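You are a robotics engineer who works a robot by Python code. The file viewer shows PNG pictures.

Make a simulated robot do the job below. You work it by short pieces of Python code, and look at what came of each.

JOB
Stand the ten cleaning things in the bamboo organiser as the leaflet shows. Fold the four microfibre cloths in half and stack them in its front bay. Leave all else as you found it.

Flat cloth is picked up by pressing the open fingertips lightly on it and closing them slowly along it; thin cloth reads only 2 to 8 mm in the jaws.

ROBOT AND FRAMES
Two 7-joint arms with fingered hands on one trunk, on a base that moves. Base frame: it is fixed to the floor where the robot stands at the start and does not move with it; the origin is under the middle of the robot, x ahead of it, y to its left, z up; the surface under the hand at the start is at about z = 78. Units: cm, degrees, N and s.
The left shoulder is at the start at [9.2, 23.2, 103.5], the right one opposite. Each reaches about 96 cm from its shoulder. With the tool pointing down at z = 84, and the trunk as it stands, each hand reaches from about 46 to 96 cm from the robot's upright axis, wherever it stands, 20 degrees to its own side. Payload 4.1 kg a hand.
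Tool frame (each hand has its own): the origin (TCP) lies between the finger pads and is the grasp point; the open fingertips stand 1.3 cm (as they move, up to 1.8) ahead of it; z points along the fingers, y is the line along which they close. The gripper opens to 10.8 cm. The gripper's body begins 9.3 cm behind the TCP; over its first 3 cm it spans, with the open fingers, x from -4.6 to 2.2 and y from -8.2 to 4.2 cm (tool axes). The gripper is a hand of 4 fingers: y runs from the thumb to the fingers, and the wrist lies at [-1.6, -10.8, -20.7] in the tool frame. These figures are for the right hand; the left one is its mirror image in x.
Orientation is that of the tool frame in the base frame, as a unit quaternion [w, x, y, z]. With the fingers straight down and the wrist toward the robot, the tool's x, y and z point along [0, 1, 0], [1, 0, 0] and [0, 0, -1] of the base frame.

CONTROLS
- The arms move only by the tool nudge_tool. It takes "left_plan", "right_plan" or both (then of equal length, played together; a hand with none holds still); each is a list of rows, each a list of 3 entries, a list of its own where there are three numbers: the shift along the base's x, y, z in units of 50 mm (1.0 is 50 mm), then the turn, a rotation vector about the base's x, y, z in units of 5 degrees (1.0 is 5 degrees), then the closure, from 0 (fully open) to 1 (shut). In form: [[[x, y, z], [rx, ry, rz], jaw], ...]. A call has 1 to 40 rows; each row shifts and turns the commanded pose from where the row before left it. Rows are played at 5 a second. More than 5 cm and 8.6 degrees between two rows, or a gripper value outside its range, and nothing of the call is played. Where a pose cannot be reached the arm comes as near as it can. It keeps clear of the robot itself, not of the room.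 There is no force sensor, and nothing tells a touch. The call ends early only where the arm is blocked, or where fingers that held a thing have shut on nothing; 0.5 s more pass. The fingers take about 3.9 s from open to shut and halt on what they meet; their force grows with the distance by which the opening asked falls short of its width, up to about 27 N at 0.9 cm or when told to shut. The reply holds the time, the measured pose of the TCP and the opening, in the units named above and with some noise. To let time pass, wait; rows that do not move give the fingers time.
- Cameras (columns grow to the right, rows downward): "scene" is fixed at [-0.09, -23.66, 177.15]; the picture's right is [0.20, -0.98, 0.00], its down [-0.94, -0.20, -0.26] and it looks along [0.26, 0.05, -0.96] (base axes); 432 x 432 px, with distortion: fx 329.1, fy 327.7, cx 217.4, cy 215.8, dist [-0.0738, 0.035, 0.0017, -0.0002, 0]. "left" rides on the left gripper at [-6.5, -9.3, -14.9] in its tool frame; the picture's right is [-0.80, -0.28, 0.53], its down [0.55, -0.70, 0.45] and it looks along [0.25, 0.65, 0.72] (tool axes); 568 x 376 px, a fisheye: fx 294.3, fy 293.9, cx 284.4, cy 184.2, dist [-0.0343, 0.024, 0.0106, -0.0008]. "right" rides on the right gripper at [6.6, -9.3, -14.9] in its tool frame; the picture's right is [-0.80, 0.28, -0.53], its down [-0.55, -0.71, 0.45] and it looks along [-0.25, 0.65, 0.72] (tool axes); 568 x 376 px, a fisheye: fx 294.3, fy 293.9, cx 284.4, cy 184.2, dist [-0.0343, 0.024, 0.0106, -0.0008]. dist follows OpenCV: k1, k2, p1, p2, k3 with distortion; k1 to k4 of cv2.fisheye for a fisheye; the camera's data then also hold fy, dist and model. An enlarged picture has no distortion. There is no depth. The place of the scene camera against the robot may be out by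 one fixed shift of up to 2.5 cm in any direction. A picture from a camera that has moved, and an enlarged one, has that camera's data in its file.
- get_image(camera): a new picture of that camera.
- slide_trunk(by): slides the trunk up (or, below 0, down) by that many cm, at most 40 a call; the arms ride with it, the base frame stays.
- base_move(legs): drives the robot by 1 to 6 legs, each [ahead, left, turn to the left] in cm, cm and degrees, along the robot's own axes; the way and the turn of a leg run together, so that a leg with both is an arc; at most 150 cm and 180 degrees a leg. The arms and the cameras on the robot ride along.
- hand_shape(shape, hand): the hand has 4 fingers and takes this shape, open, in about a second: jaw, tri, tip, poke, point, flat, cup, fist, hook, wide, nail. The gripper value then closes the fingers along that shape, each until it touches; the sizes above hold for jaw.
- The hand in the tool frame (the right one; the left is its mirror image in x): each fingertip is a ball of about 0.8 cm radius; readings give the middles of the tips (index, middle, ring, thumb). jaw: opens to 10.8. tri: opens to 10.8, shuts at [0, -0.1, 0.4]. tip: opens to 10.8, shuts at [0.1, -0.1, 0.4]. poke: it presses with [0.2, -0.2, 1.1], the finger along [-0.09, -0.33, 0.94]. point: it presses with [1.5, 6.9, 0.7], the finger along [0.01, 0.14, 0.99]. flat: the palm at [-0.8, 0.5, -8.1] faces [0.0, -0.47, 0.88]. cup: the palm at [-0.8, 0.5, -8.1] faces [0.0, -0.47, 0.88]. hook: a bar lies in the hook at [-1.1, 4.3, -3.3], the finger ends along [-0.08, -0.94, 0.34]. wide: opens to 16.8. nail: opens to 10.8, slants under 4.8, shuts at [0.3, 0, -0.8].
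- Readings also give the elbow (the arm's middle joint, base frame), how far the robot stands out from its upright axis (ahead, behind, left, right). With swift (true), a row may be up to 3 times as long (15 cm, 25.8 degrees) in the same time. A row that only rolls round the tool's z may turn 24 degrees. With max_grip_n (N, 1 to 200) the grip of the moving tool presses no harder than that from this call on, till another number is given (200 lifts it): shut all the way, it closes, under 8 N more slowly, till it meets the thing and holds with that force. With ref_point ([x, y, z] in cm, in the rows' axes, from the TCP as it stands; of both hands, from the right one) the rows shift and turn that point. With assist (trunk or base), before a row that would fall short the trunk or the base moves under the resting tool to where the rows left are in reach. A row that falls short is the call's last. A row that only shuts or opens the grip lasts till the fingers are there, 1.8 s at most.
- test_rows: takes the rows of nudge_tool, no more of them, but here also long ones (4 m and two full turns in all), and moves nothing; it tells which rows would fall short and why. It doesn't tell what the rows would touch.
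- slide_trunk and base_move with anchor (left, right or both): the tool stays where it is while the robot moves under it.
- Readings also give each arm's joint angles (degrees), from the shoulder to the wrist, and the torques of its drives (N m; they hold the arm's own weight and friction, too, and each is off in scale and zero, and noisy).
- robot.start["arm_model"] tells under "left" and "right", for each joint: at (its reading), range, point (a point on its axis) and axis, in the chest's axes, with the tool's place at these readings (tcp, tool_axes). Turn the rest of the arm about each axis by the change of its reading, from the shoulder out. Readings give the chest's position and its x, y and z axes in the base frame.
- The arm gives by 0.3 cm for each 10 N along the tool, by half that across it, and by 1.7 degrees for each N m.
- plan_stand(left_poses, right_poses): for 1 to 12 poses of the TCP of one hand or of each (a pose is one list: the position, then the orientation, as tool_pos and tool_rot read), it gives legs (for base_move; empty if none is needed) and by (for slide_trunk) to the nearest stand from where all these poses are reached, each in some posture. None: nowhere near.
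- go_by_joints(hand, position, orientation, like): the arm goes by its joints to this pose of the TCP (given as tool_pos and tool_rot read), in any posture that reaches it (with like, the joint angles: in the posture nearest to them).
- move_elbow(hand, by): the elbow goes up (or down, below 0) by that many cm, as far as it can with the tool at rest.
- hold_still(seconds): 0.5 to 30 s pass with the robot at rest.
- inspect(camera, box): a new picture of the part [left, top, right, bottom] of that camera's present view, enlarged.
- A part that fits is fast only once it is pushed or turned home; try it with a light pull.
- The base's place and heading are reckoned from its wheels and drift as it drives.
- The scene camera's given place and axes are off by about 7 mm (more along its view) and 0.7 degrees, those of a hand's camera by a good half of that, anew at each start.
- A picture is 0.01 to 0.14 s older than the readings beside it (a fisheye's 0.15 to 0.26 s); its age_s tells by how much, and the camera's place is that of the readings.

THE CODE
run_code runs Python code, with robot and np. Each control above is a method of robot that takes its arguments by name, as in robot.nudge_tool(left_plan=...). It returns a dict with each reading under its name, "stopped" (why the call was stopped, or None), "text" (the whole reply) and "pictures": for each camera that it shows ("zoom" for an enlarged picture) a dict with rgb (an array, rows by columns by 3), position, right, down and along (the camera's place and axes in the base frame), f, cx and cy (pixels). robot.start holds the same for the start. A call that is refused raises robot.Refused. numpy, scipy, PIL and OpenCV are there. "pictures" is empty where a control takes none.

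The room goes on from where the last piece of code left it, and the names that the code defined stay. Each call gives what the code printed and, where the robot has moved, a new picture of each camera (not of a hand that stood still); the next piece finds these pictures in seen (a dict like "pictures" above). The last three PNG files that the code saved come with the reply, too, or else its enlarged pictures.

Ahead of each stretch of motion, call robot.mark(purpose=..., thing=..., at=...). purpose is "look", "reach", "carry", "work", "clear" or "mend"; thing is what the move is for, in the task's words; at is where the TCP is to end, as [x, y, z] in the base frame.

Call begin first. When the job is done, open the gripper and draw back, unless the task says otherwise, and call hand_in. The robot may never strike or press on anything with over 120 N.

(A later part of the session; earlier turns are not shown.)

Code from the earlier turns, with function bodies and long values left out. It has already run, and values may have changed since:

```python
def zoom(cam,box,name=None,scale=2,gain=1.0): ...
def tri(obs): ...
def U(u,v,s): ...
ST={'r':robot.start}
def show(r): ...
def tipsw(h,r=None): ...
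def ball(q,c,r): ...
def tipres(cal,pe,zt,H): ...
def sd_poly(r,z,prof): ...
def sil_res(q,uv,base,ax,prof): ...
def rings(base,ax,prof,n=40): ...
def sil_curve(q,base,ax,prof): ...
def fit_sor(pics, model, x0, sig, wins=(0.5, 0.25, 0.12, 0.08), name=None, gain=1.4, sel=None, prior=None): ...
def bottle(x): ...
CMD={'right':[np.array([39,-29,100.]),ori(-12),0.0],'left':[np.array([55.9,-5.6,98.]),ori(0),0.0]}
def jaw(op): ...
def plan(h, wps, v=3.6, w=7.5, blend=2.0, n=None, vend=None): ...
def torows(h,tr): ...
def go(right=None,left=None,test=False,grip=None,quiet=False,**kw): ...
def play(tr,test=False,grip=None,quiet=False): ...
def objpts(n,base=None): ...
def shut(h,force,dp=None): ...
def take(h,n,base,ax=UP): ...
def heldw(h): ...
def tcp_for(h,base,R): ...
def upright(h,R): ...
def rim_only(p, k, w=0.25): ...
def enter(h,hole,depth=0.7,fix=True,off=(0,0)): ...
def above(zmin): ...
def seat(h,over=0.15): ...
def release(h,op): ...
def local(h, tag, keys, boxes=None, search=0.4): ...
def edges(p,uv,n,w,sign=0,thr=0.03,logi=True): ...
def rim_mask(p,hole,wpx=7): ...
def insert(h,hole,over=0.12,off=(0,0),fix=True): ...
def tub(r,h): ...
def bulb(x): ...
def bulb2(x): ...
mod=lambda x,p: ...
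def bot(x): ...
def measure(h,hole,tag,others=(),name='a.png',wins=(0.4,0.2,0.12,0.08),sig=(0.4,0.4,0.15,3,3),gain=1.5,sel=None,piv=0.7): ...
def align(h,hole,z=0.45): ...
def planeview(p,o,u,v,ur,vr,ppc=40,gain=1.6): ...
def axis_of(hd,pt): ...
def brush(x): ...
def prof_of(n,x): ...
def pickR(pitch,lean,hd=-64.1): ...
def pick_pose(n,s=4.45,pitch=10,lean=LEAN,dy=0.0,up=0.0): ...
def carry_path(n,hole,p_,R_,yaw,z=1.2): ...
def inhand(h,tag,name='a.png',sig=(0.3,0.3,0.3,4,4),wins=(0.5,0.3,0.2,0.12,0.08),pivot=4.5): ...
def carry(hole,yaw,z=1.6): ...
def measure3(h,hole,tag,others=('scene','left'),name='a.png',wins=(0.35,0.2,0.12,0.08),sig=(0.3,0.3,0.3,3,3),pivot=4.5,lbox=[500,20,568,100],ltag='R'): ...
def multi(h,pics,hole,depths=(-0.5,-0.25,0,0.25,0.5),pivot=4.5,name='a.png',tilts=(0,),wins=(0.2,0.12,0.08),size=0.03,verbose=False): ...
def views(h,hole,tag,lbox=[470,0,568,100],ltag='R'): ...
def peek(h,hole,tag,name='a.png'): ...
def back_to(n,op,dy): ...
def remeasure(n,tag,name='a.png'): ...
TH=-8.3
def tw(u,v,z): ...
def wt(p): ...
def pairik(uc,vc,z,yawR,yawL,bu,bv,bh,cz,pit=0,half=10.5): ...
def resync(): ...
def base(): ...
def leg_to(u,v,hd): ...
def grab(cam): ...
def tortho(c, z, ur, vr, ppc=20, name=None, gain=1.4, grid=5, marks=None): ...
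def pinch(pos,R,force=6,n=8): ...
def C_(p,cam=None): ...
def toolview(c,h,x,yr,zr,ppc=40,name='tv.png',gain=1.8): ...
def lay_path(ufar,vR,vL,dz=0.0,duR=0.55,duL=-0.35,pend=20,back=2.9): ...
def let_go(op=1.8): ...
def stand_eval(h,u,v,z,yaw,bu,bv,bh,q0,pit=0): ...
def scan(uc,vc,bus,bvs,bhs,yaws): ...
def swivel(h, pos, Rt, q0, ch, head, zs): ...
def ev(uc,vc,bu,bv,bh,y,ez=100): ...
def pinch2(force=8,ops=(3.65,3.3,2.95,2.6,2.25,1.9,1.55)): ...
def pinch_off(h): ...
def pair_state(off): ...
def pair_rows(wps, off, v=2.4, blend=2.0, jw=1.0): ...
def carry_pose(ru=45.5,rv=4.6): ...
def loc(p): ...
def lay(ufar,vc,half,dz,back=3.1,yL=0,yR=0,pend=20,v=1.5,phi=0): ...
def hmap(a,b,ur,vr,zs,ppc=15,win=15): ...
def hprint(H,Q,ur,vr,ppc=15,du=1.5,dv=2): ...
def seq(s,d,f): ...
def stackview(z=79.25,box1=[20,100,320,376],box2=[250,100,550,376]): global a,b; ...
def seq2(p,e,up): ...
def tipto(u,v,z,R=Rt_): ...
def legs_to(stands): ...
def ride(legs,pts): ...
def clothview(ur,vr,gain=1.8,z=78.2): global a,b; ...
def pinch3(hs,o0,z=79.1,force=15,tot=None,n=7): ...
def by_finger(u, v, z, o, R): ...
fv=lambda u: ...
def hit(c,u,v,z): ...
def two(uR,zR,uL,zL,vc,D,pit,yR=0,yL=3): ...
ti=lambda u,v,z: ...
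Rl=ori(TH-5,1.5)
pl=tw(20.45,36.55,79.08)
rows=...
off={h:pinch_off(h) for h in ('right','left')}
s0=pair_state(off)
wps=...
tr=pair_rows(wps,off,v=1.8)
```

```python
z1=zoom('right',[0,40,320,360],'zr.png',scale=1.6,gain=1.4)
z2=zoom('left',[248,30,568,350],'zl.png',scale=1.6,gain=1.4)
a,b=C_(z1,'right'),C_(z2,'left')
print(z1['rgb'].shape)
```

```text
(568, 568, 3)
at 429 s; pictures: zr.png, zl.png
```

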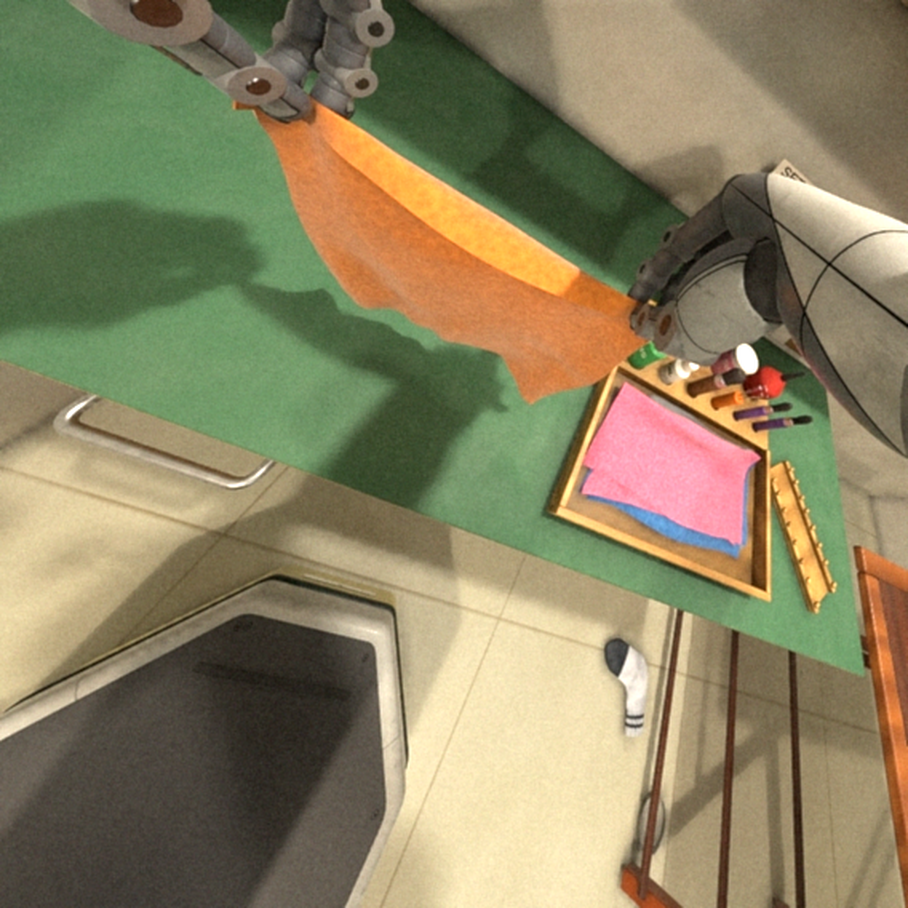

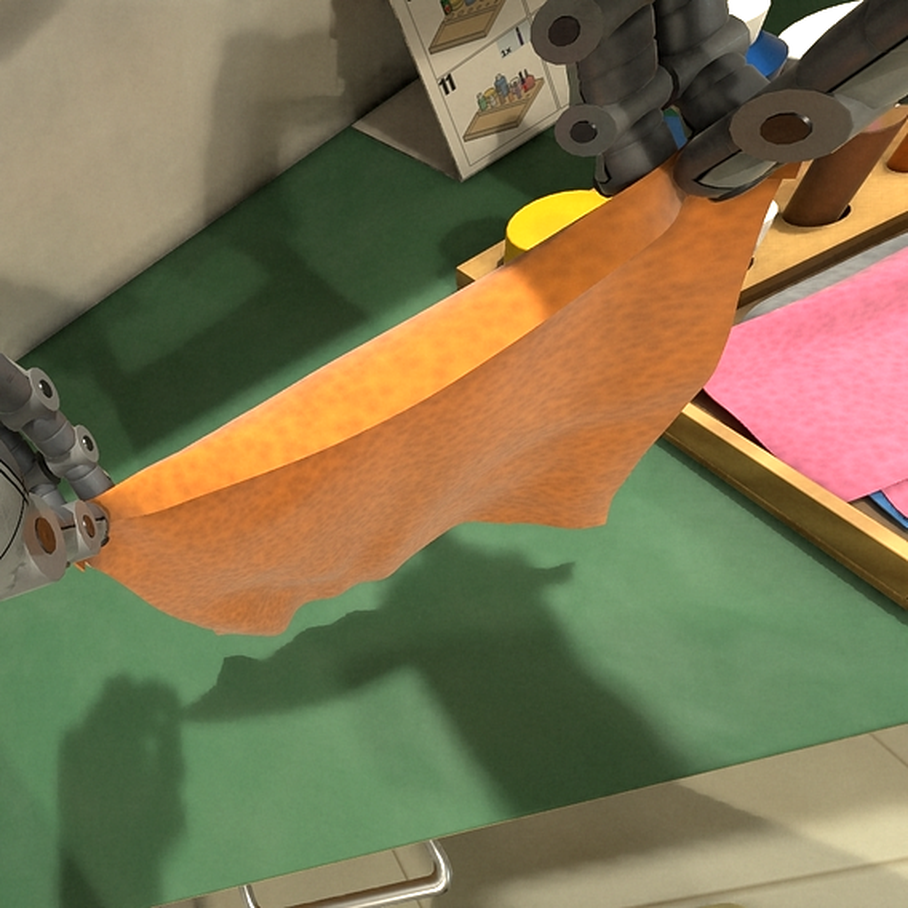

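```python
for n,(p1,p2) in {'lowR':((531,403),(606,525)),'lowL':((365,307),(280,634)),'mid':((500,357),(466,522)),'topLcorner':((234,107),(80,567))}.items():
    X,e=tri([(a,U(*p1,1.6)),(b,U(*p2,1.6))]); print(n,wt(X).round(2),e.round(2))
print(pair_state(off))
cu,cv_,bh=carry_pose()
print(cu,cv_,bh, leg_to(-35,-11,0))
tr=pair_rows([[cu,cv_,106,bh,10.2,3,0,3,0]],off,v=1.8)
play(tr,test=True)
```

```text
lowR [19.89 16.49 83.26] [0.1 0.1]
lowL [21.57 35.36 81.96] [0.07 0.07]
mid [22.57 21.87 83.99] [0.08 0.08]
topLcorner [ 20.31  37.52 105.  ] [0.08 0.08]
[ 22.   26.6 106.   -0.   10.2   3.   -0.    3.    0. ]
10.900790402768202 25.849343166941033 -0.5 [-0.22, -32.65, 0.5]
10 rows: every row is in reach
left fingertips at the last pose, as now bent (base frame): [[16.7, 33.0, 105.6], [16.6, 35.0, 105.7], [15.1, 36.9, 112.9], [15.4, 33.9, 105.8]]
right fingertips at the last pose, as now bent (base frame): [[13.9, 14.7, 105.6], [13.2, 12.8, 105.7], [11.3, 11.4, 113.0], [12.3, 14.2, 105.8]]
at 429 s; pictures: scene
```

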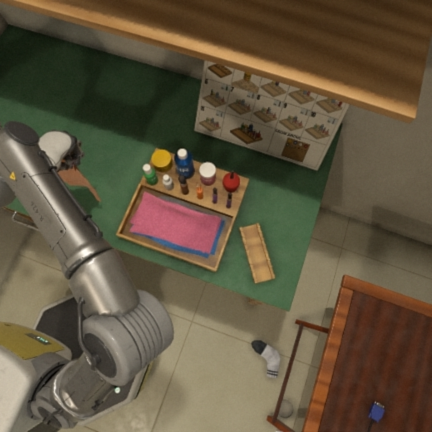

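```python
robot.mark(purpose='carry',thing='orange microfibre cloth',at=list(map(float,tr['right'][-1][0])))
play(tr,grip=15)
L=[leg_to(-35,-11,0)]
robot.mark(purpose='carry',thing='orange microfibre cloth',at=list(map(float,tw(10.5,-16.6,106))))
r=show(robot.base_move(legs=L)); resync()
show(robot.hold_still(seconds=0.8)); resync()
print(pair_state(off), wt(np.r_[base()[:2],0]), base()[2]-TH)
z1=zoom('right',[0,20,356,376],'zr.png',scale=1.6,gain=1.3); z2=zoom('left',[212,20,568,376],'zl.png',scale=1.6,gain=1.3)
a,b=C_(z1,'right'),C_(z2,'left')
```

```text
t 431.2 right at [ 12.59  13.96 105.96] err [-0.01 -0.02 -0.02] rot err [0.1 0.1 0. ] open 0.49 q [ 150   62 -101  109  -71   76 -107] elb [-13.8, -15.9, 127.4]
t 431.2 left at [ 15.66  34.05 105.96] err [ 0.03 -0.08 -0.02] rot err [-0.2  0.1 -0. ] open 0.52 q [ 120   72  -62  113  -83  100 -108] elb [5.4, 68.8, 117.0]
t 434.4 stopped None base [-35.93, -5.33, -8.8] chest [-35.58, -5.45, 92.38]
left [10.7, 2.34, 105.94] [0.019, 0.741, 0.671, 0.019] open 0.52 tri q [119.7, 72.0, -62.5, 112.8, -83.0, 99.9, -108.4] elbow [0.3, 36.9, 117.0]
right [7.7, -17.8, 105.96] [0.019, 0.758, 0.652, 0.017] open 0.49 tri q [149.5, 62.3, -101.1, 108.8, -71.1, 76.2, -107.5] elbow [-18.6, -47.8, 127.4]
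t 435.5 stopped None base [-35.93, -5.32, -8.8] chest [-35.58, -5.45, 92.38]
left [10.7, 2.34, 105.94] [0.019, 0.741, 0.671, 0.019] open 0.52 tri q [119.7, 72.0, -62.5, 112.8, -83.0, 99.9, -108.4] elbow [0.3, 37.0, 117.0]
right [7.7, -17.8, 105.96] [0.019, 0.758, 0.652, 0.017] open 0.49 tri q [149.5, 62.3, -101.1, 108.8, -71.1, 76.2, -107.5] elbow [-18.6, -47.7, 127.4]
[ 10.62  -6.31 105.97  -0.42  10.19   3.     0.12   3.04  -0.01] [-34.79 -10.45   0.  ] -0.5
at 436 s; pictures: scene, right, left, zr.png, zl.png
```

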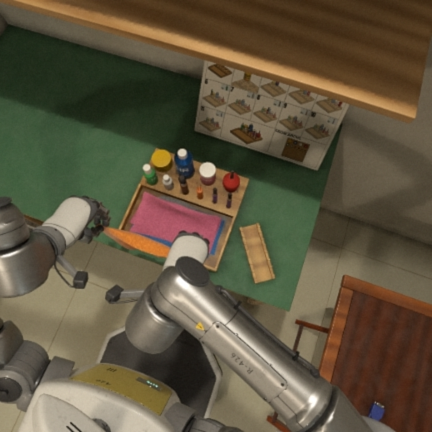

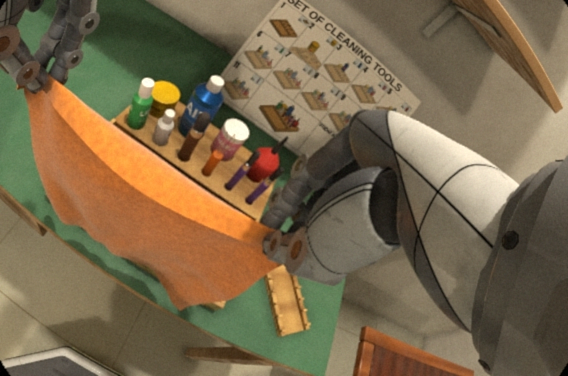

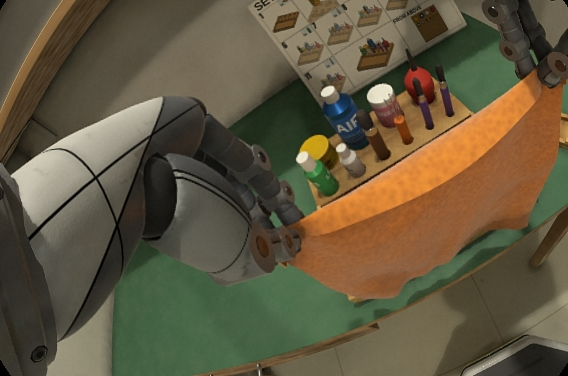

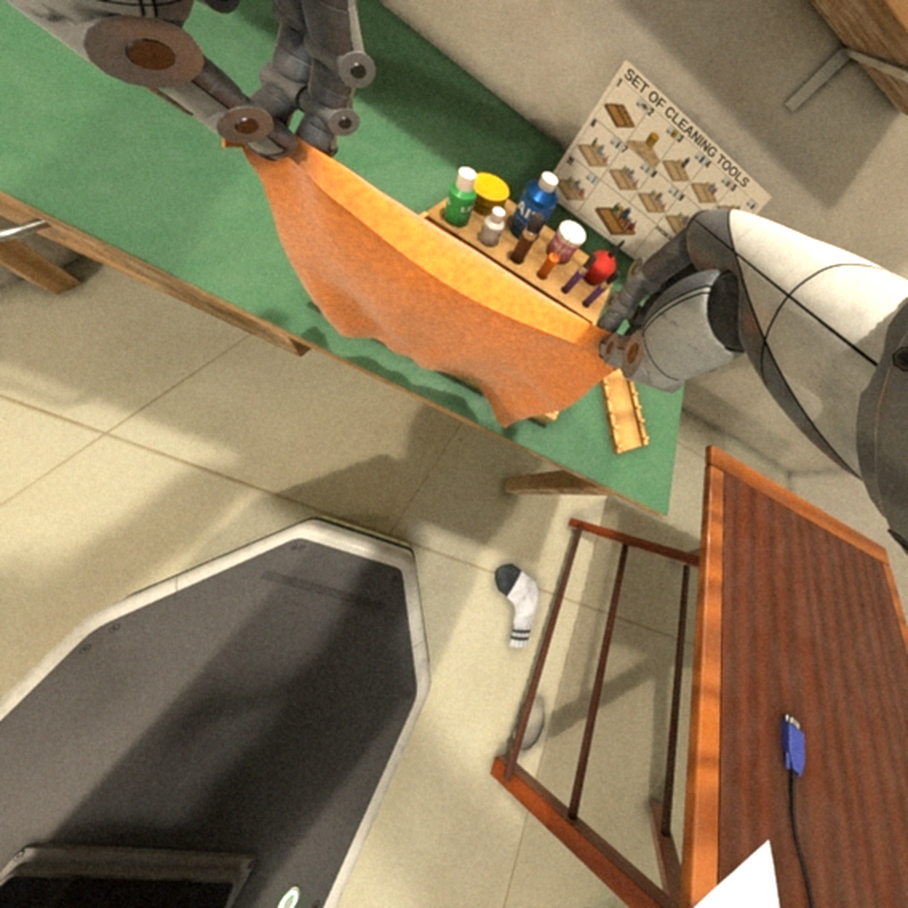

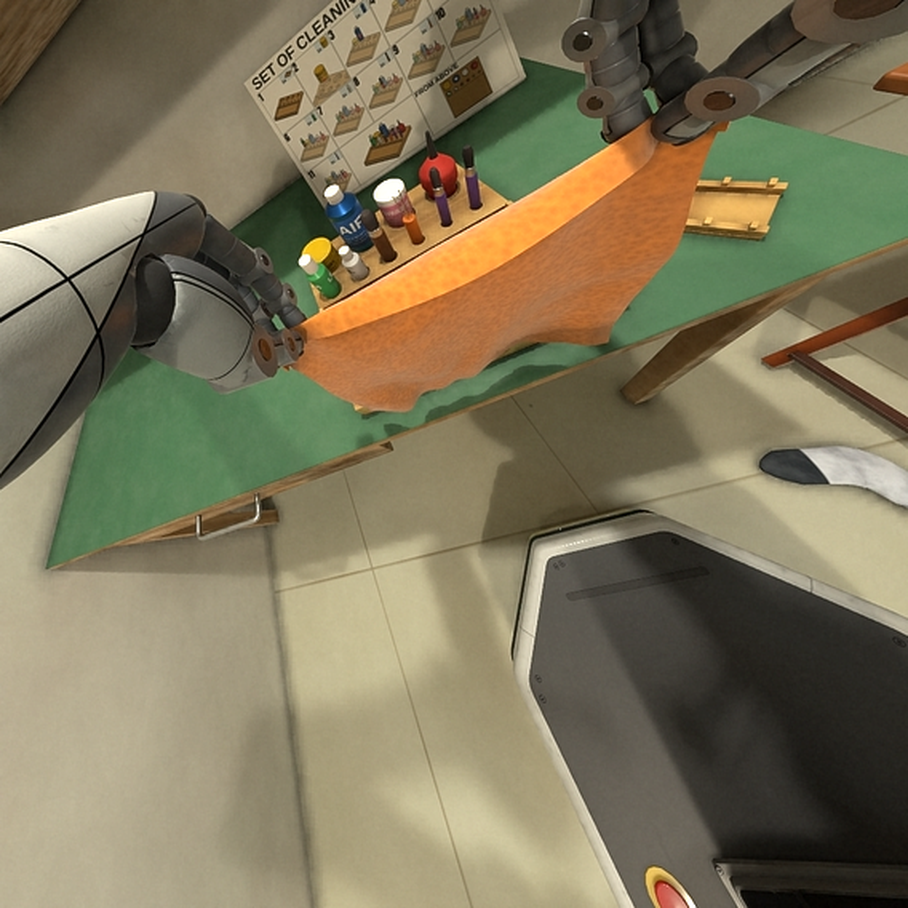

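```python
z1=zoom('right',[100,60,300,260],None); z2=zoom('left',[290,30,490,230],None)
a,b=C_(z1,'right'),C_(z2,'left')
tortho(b,81.1,(22,44),(-26,14),24,'o1.png',1.3,grid=2); tortho(a,81.1,(22,44),(-26,14),24,'o2.png',1.3,grid=2)
z1=zoom('right',[0,20,356,376],None); z2=zoom('left',[212,20,568,376],None)
a,b=C_(z1,'right'),C_(z2,'left')
for n,(p1,p2) in {'green top':((467,173),(306,258)),'can top':((550,177),(331,189)),'brush2 top':((609,281),(467,147)),'lowR':((505,428),(606,343))}.items():
    X,e=tri([(a,U(*p1,1.6)),(b,U(*p2,1.6))]); print(n,wt(X).round(2),e.round(2))
```

```text
green top [30.07  4.11 92.3 ] [0.09 0.09]
can top [36.96 -3.72 94.45] [0.06 0.06]
brush2 top [ 27.21 -17.78  94.48] [0.82 0.82]
lowR [  8.62 -16.65  82.24] [0. 0.]
at 436 s; pictures: o1.png, o2.png
```

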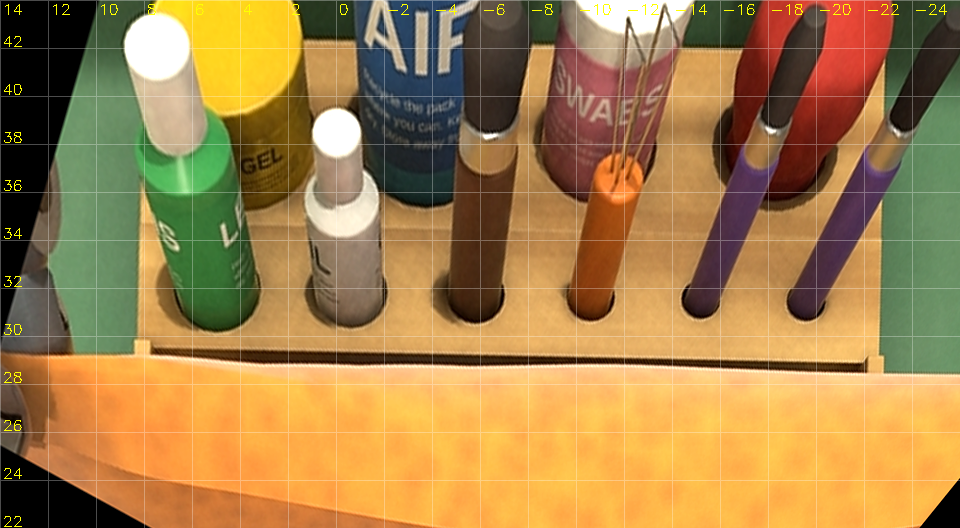

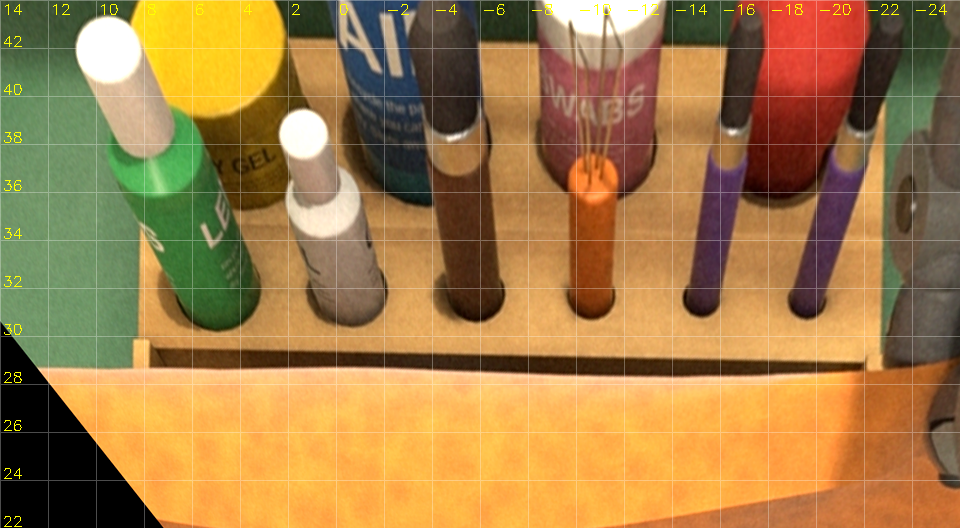

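```python
vc=-6.8; ph=-0.9
W1=[[7.0,vc,103,ph,10.2,1,0,3,0],[6.8,vc,97.5,ph,10.2,0,0,3,0],[11,vc,95,ph,10.25,3,0,3,0],[17,vc,94,ph,10.3,9,0,3,0],[22,vc,94.5,ph,10.3,14,0,3,0]]
tr=pair_rows(W1,off,v=1.8,blend=1.5); play(tr,test=True)
W2=W1+[[26.3,vc,95.5,ph,10.3,18,0,3,0],[26.3,vc,91,ph,10.3,18,0,3,0],[22,vc,88,ph,10.3,10,0,3,0],[16.5,vc,82.3,ph,10.3,3,0,3,0]]
tr2=pair_rows(W2,off,v=2.2,blend=1.5); play(tr2,test=True)
```

```text
18 rows: every row is in reach
left fingertips at the last pose, as now bent (base frame): [[23.1, -0.8, 94.2], [23.0, 1.2, 94.3], [20.1, 3.2, 101.0], [21.7, 0.1, 94.2]]
right fingertips at the last pose, as now bent (base frame): [[20.1, -19.3, 94.3], [19.4, -21.2, 94.4], [16.2, -22.3, 101.2], [18.5, -19.8, 94.3]]
25 rows: every row is in reach
left fingertips at the last pose, as now bent (base frame): [[17.5, 0.0, 81.9], [17.5, 2.0, 82.0], [16.0, 3.9, 89.2], [16.2, 0.9, 82.1]]
right fingertips at the last pose, as now bent (base frame): [[14.6, -18.5, 81.9], [13.9, -20.4, 82.0], [12.0, -21.7, 89.3], [13.1, -19.0, 82.1]]
at 436 s; pictures: scene
```

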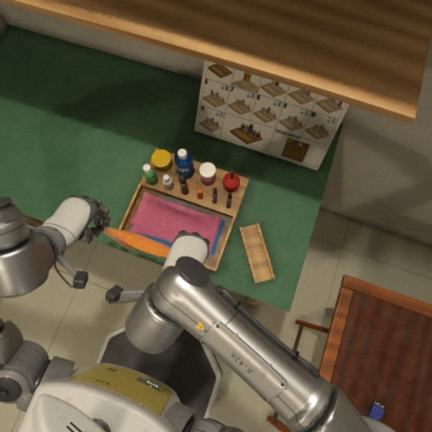

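```python
robot.mark(purpose='work',thing='orange microfibre cloth',at=list(map(float,tr['right'][-1][0])))
try: play(tr,grip=15)
except RuntimeError as e: print(e); resync()
ST['r']=robot.hold_still(seconds=0.5)
z1=zoom('right',[0,20,356,376],'zr.png',scale=1.6,gain=1.3); z2=zoom('left',[212,20,568,376],'zl.png',scale=1.6,gain=1.3)
a,b=C_(z1,'right'),C_(z2,'left')
```

```text
t 439.8 right at [ 18.79 -20.04  94.47] err [-0.01 -0.02  0.06] rot err [-0.3 -0.1 -0.1] open 0.49 q [ 139   56 -109  114  -99   62  -90] elb [-11.7, -46.1, 124.8]
t 439.8 left at [21.97  0.32 94.37] err [-0.03  0.01 -0.02] rot err [-0.3 -0.1  0. ] open 0.52 q [ 106   69  -68  119 -109   85 -103] elb [4.6, 36.9, 111.3]
at 443 s; pictures: scene, right, left, zr.png, zl.png
```

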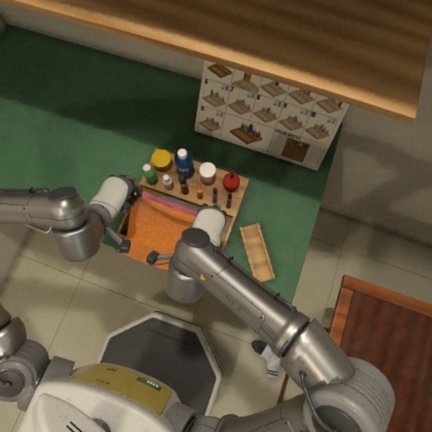

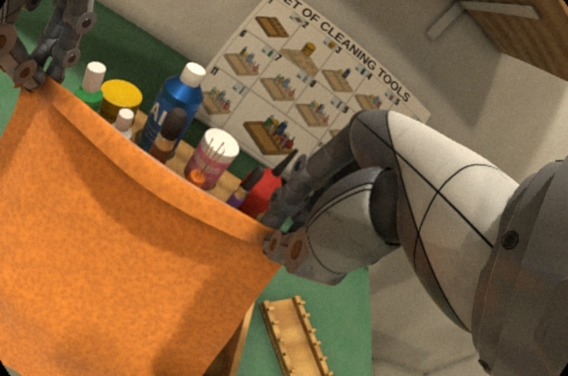

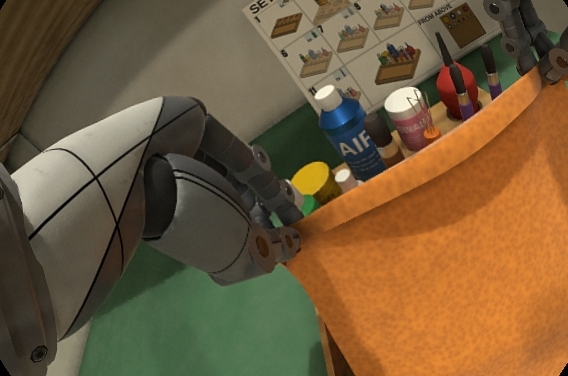

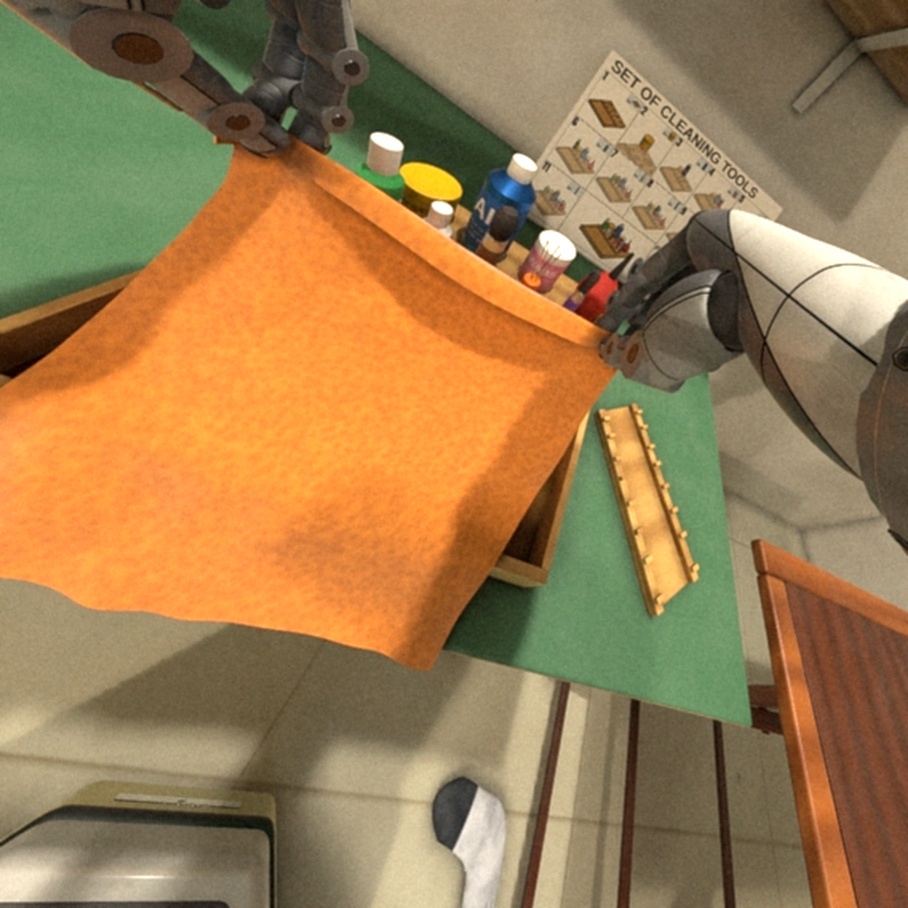

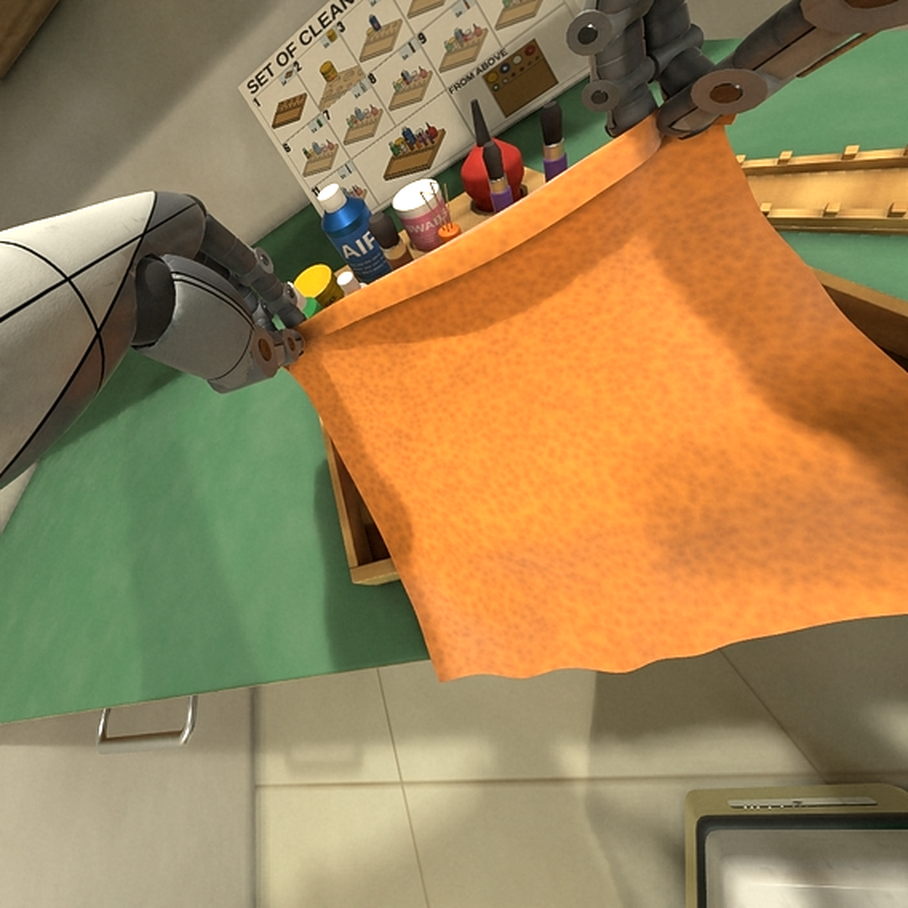

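```python
def wide(z=81.1,ur=(4,32),vr=(-25,11),ppc=26):
    global a,b
    z1=zoom('right',[0,120,300,376],None); z2=zoom('left',[268,120,568,376],None); a,b=C_(z1,'right'),C_(z2,'left')
    tortho(b,z,ur,vr,ppc,'o1.png',1.2,grid=2); tortho(a,z,ur,vr,ppc,'o2.png',1.2,grid=2)
wide()
H,Q=hmap(a,b,(6,22),(-20,8),np.arange(77.5,92,0.15)); hprint(H,Q,(6,22),(-20,8))
```

```text
u\v       7      5      3      1     -1     -3     -5     -7     -9    -11    -13    -15    -17    -19
21.0    .      .    89.95  91.75  89.95  89.50  89.05  91.90  91.90  91.90  88.15  89.05    .      .  
19.5    .    87.25  87.55  87.55  87.85  90.55  87.55  87.40  89.50  88.45  87.55  87.55  87.70  88.15
18.0    .    85.45  85.60  85.90  85.15  85.60  85.45  91.90  91.00  85.75  86.20  85.60  85.75  85.60
16.5  88.00  83.80  83.95  83.80  84.25  84.25  84.25  84.40  84.25  84.70  84.85  84.25  89.35  83.65
15.0  81.25  82.75  82.90  82.90  83.20  83.05  83.20  82.90  83.20  83.35  83.05  83.05  82.90  82.75
13.5  85.90  82.15  81.85  82.00  82.15  81.85  82.00  82.15  82.15  82.30  91.15  82.15    .    83.35
12.0  78.55    .    80.80  80.95  80.95  81.10  81.25  81.10  81.10  81.10  81.40  81.25    .      .  
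10.5    .      .      .    79.60  79.15  79.45  79.45  79.45  79.45  79.60    .      .      .      .  
 9.0    .      .      .      .    77.80  78.25  78.10  77.95  77.80  77.95  77.65    .      .      .  
 7.5    .      .    77.50  77.95    .    77.50  77.50  87.55  78.25  83.05  78.25  77.50    .      .
at 447 s; pictures: o1.png, o2.png
```

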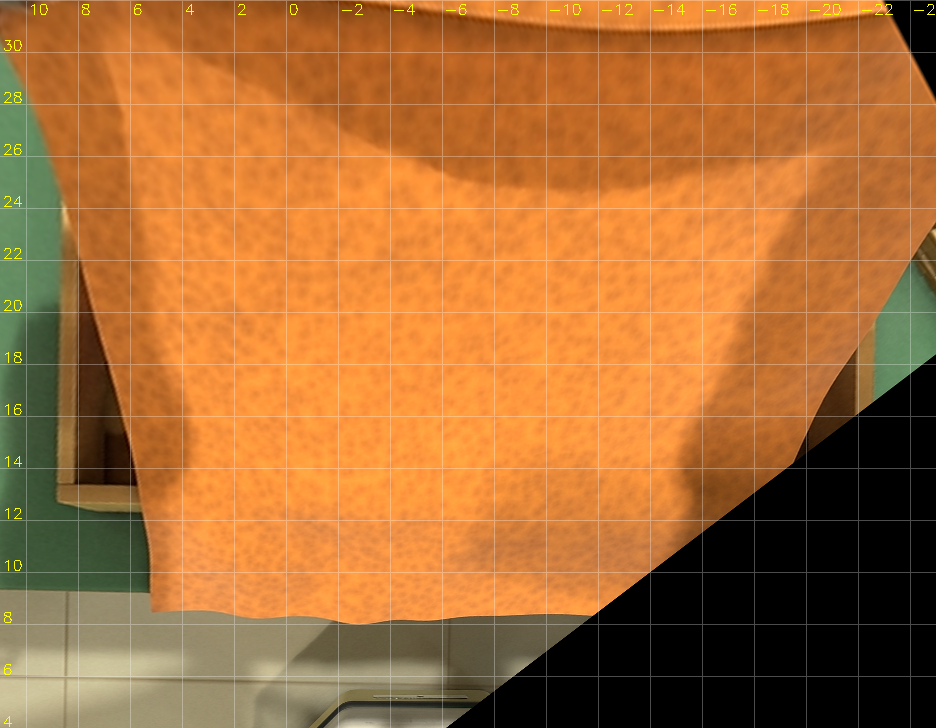

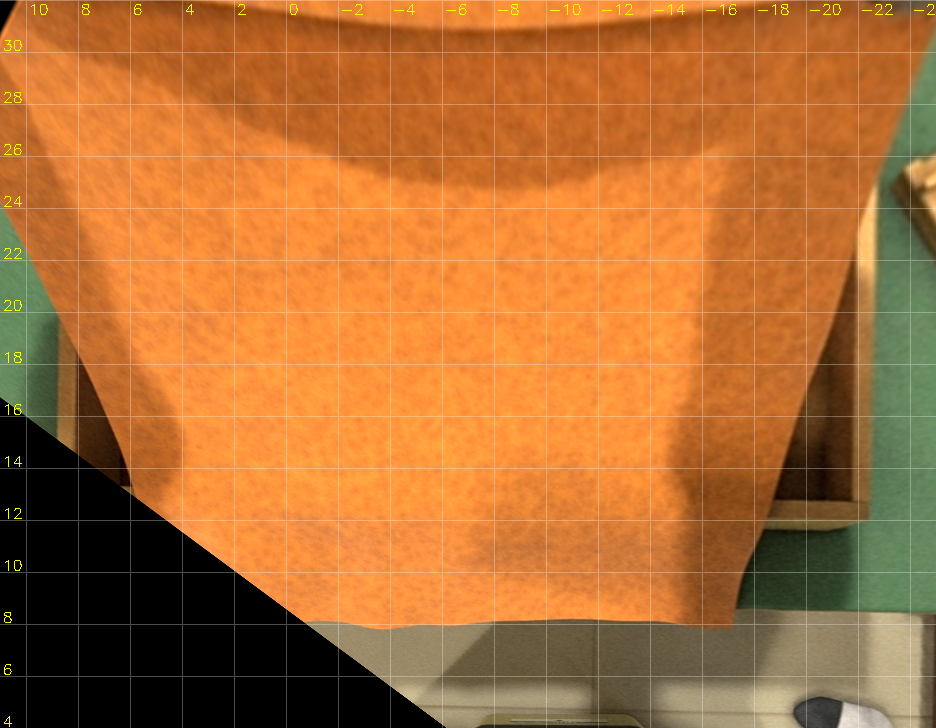

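```python
vc=-6.7; ph=-1.2
tr=pair_rows([[26.7,vc,94.6,ph,10.3,18,0,3,0]],off,v=0.9,blend=1.0)
robot.mark(purpose='work',thing='orange microfibre cloth',at=list(map(float,tr['right'][-1][0])))
try: play(tr,grip=15)
except RuntimeError as e: print(e); resync()
ST['r']=robot.hold_still(seconds=0.5)
def wide(z=81.1,ur=(6,32),vr=(-25,11),ppc=26,b1=[0,200,300,376],b2=[268,200,568,376]):
    global a,b
    z1=zoom('right',b1,None); z2=zoom('left',b2,None); a,b=C_(z1,'right'),C_(z2,'left')
    tortho(b,z,ur,vr,ppc,'o1.png',1.2,grid=2); tortho(a,z,ur,vr,ppc,'o2.png',1.2,grid=2)
wide()
s=zoom('scene',[100,150,260,310],'s.png',scale=2,gain=1.2)
```

```text
t 450.4 right at [ 23.46 -20.58  94.49] err [0.04 0.01 0.  ] rot err [-0.2  0.1  0.3] open 0.49 q [ 137   54 -110  109 -104   60  -89] elb [-10.0, -45.2, 124.2]
t 450.4 left at [26.76 -0.33 94.42] err [ 0.03 -0.05 -0.04] rot err [-0.1 -0.1  0.2] open 0.52 q [ 104   68  -70  114 -115   81 -105] elb [5.5, 36.1, 110.6]
at 451 s; pictures: scene, right, left, o1.png, o2.png, s.png
```

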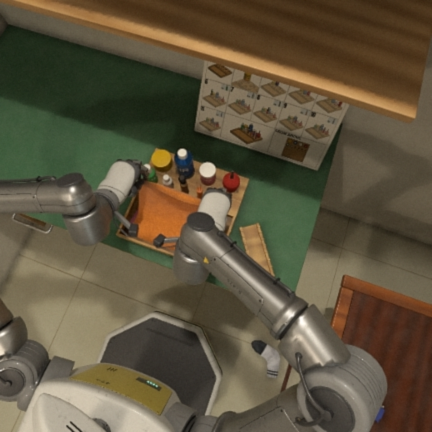

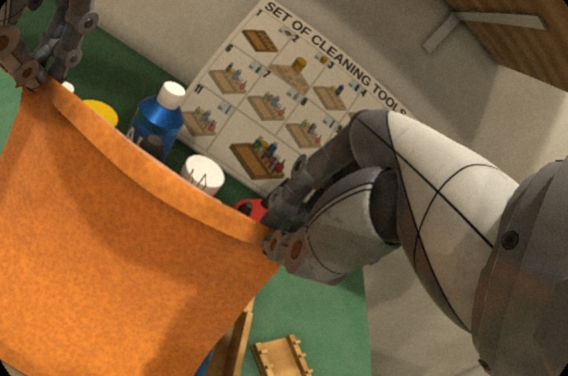

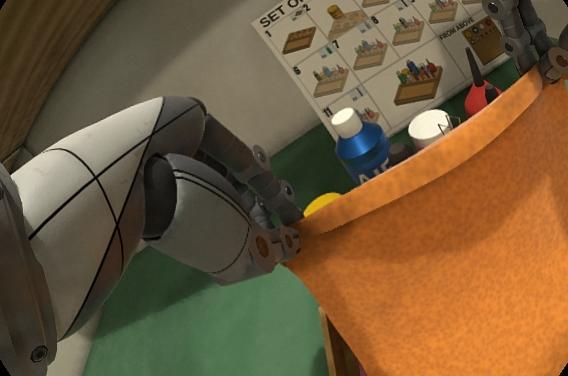

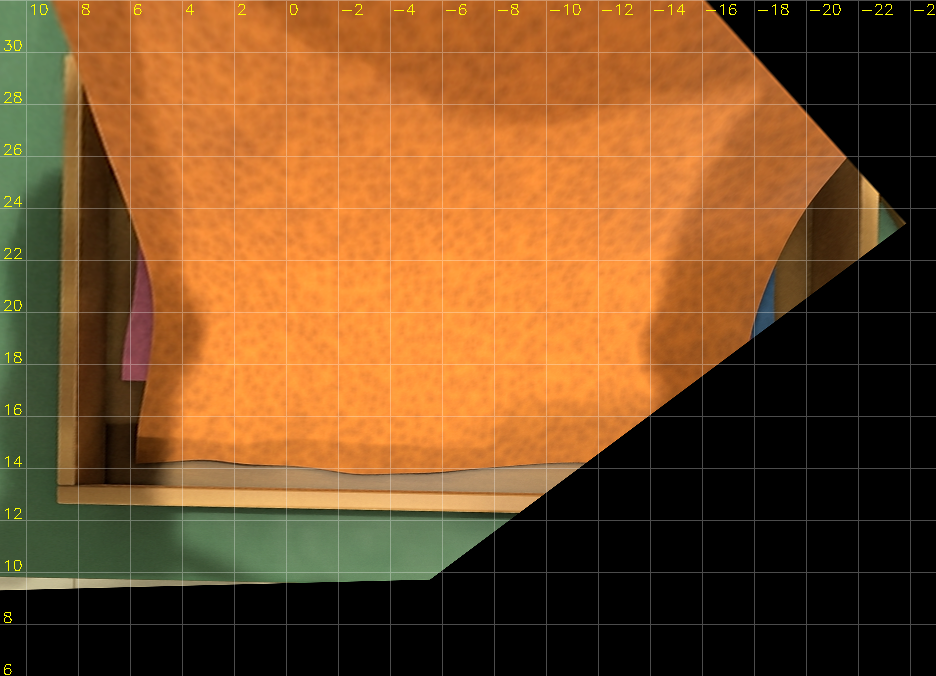

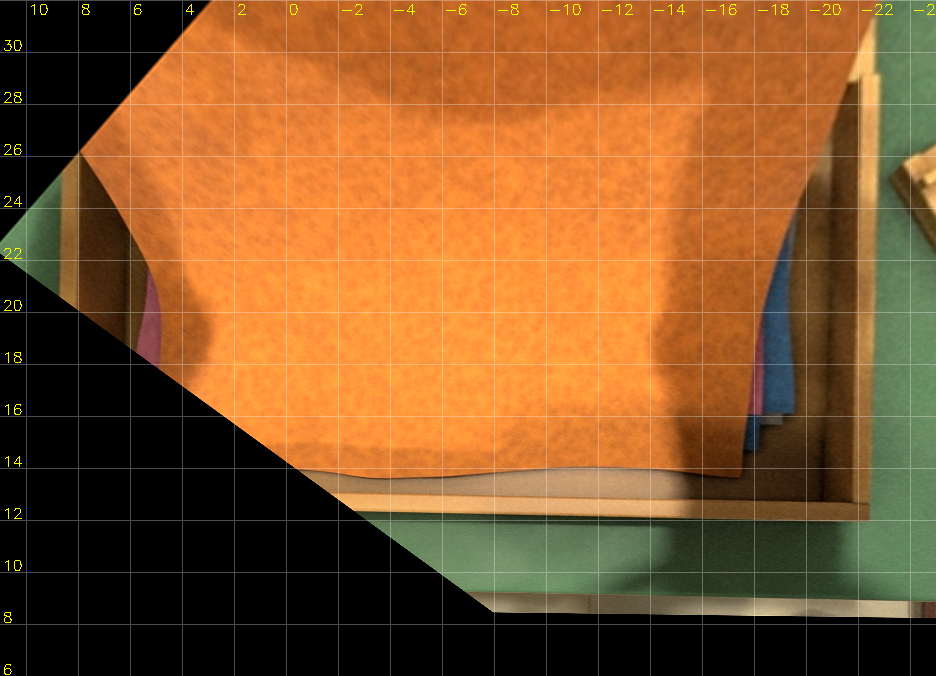

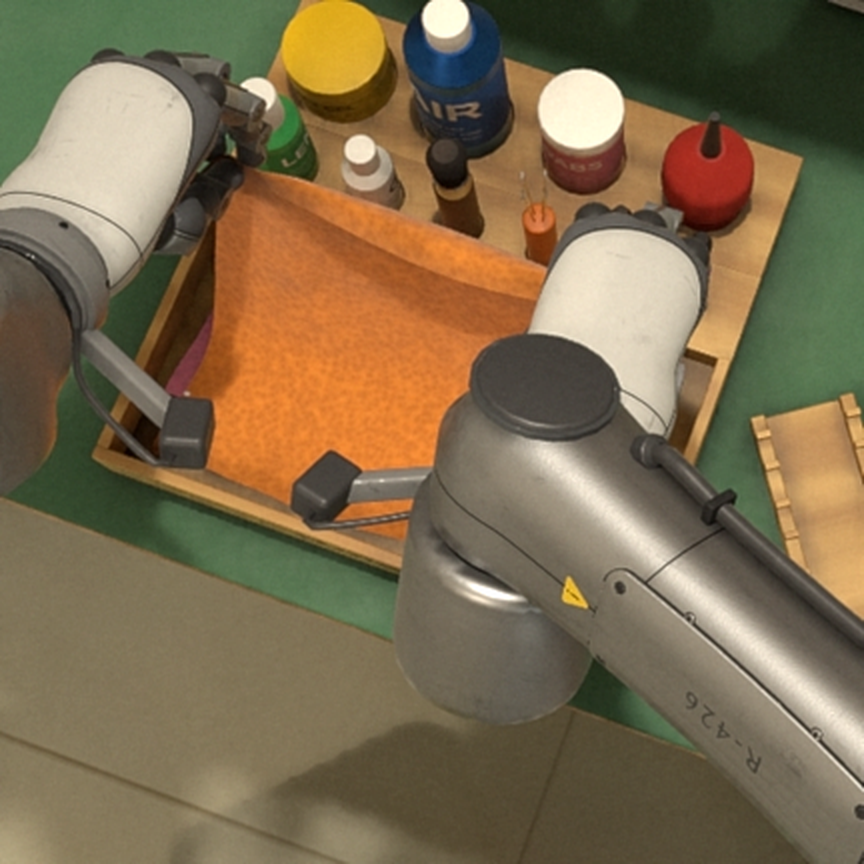

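```python
tortho(b,79.1,(10,22),(-2,10),40,'o1.png',1.4,grid=1); tortho(a,79.1,(10,22),(-24,-12),40,'o2.png',1.4,grid=1)
t1=pair_rows([[26.8,vc,95.2,ph,10.3,18,0,3,0]],off,v=0.6,blend=0.1)
t1={h:[t1[h][1],t1[h][-1]] for h in t1}
sav={h:list(CMD[h]) for h in CMD}
for h in t1: CMD[h]=list(t1[h][-1])
t2=pair_rows([[26.3,vc,91.2,ph,10.3,17,0,3,0],[24.3,vc,88.8,ph,10.3,13,0,3,0],[22.0,vc,87.6,ph,10.3,9,0,3,0]],off,v=1.2,blend=1.0)
for h in sav: CMD[h]=sav[h]
tr={h:t1[h]+t2[h] for h in t1}
robot.mark(purpose='work',thing='orange microfibre cloth',at=list(map(float,tr['right'][-1][0])))
try: play(tr,grip=15)
except RuntimeError as e: print(e); resync()
ST['r']=robot.hold_still(seconds=0.5)
wide(z=79.2,b1=[0,140,300,376],b2=[268,140,568,376])
s=zoom('scene',[100,150,260,310],'s.png',scale=2,gain=1.2)
```

```text
t 454.6 right at [ 18.76 -19.93  87.6 ] err [ 0.01 -0.02  0.06] rot err [-0.1 -0.3 -0.1] open 0.49 q [ 134   52 -111  116 -102   60  -84] elb [-8.4, -45.2, 122.8]
t 454.6 left at [22.09  0.37 87.52] err [ 0.03 -0.03 -0.01] rot err [-0.  -0.3  0.2] open 0.52 q [ 100   68  -72  121 -111   83 -100] elb [6.1, 36.6, 108.5]
at 456 s; pictures: scene, right, left, o1.png, o2.png, s.png
```

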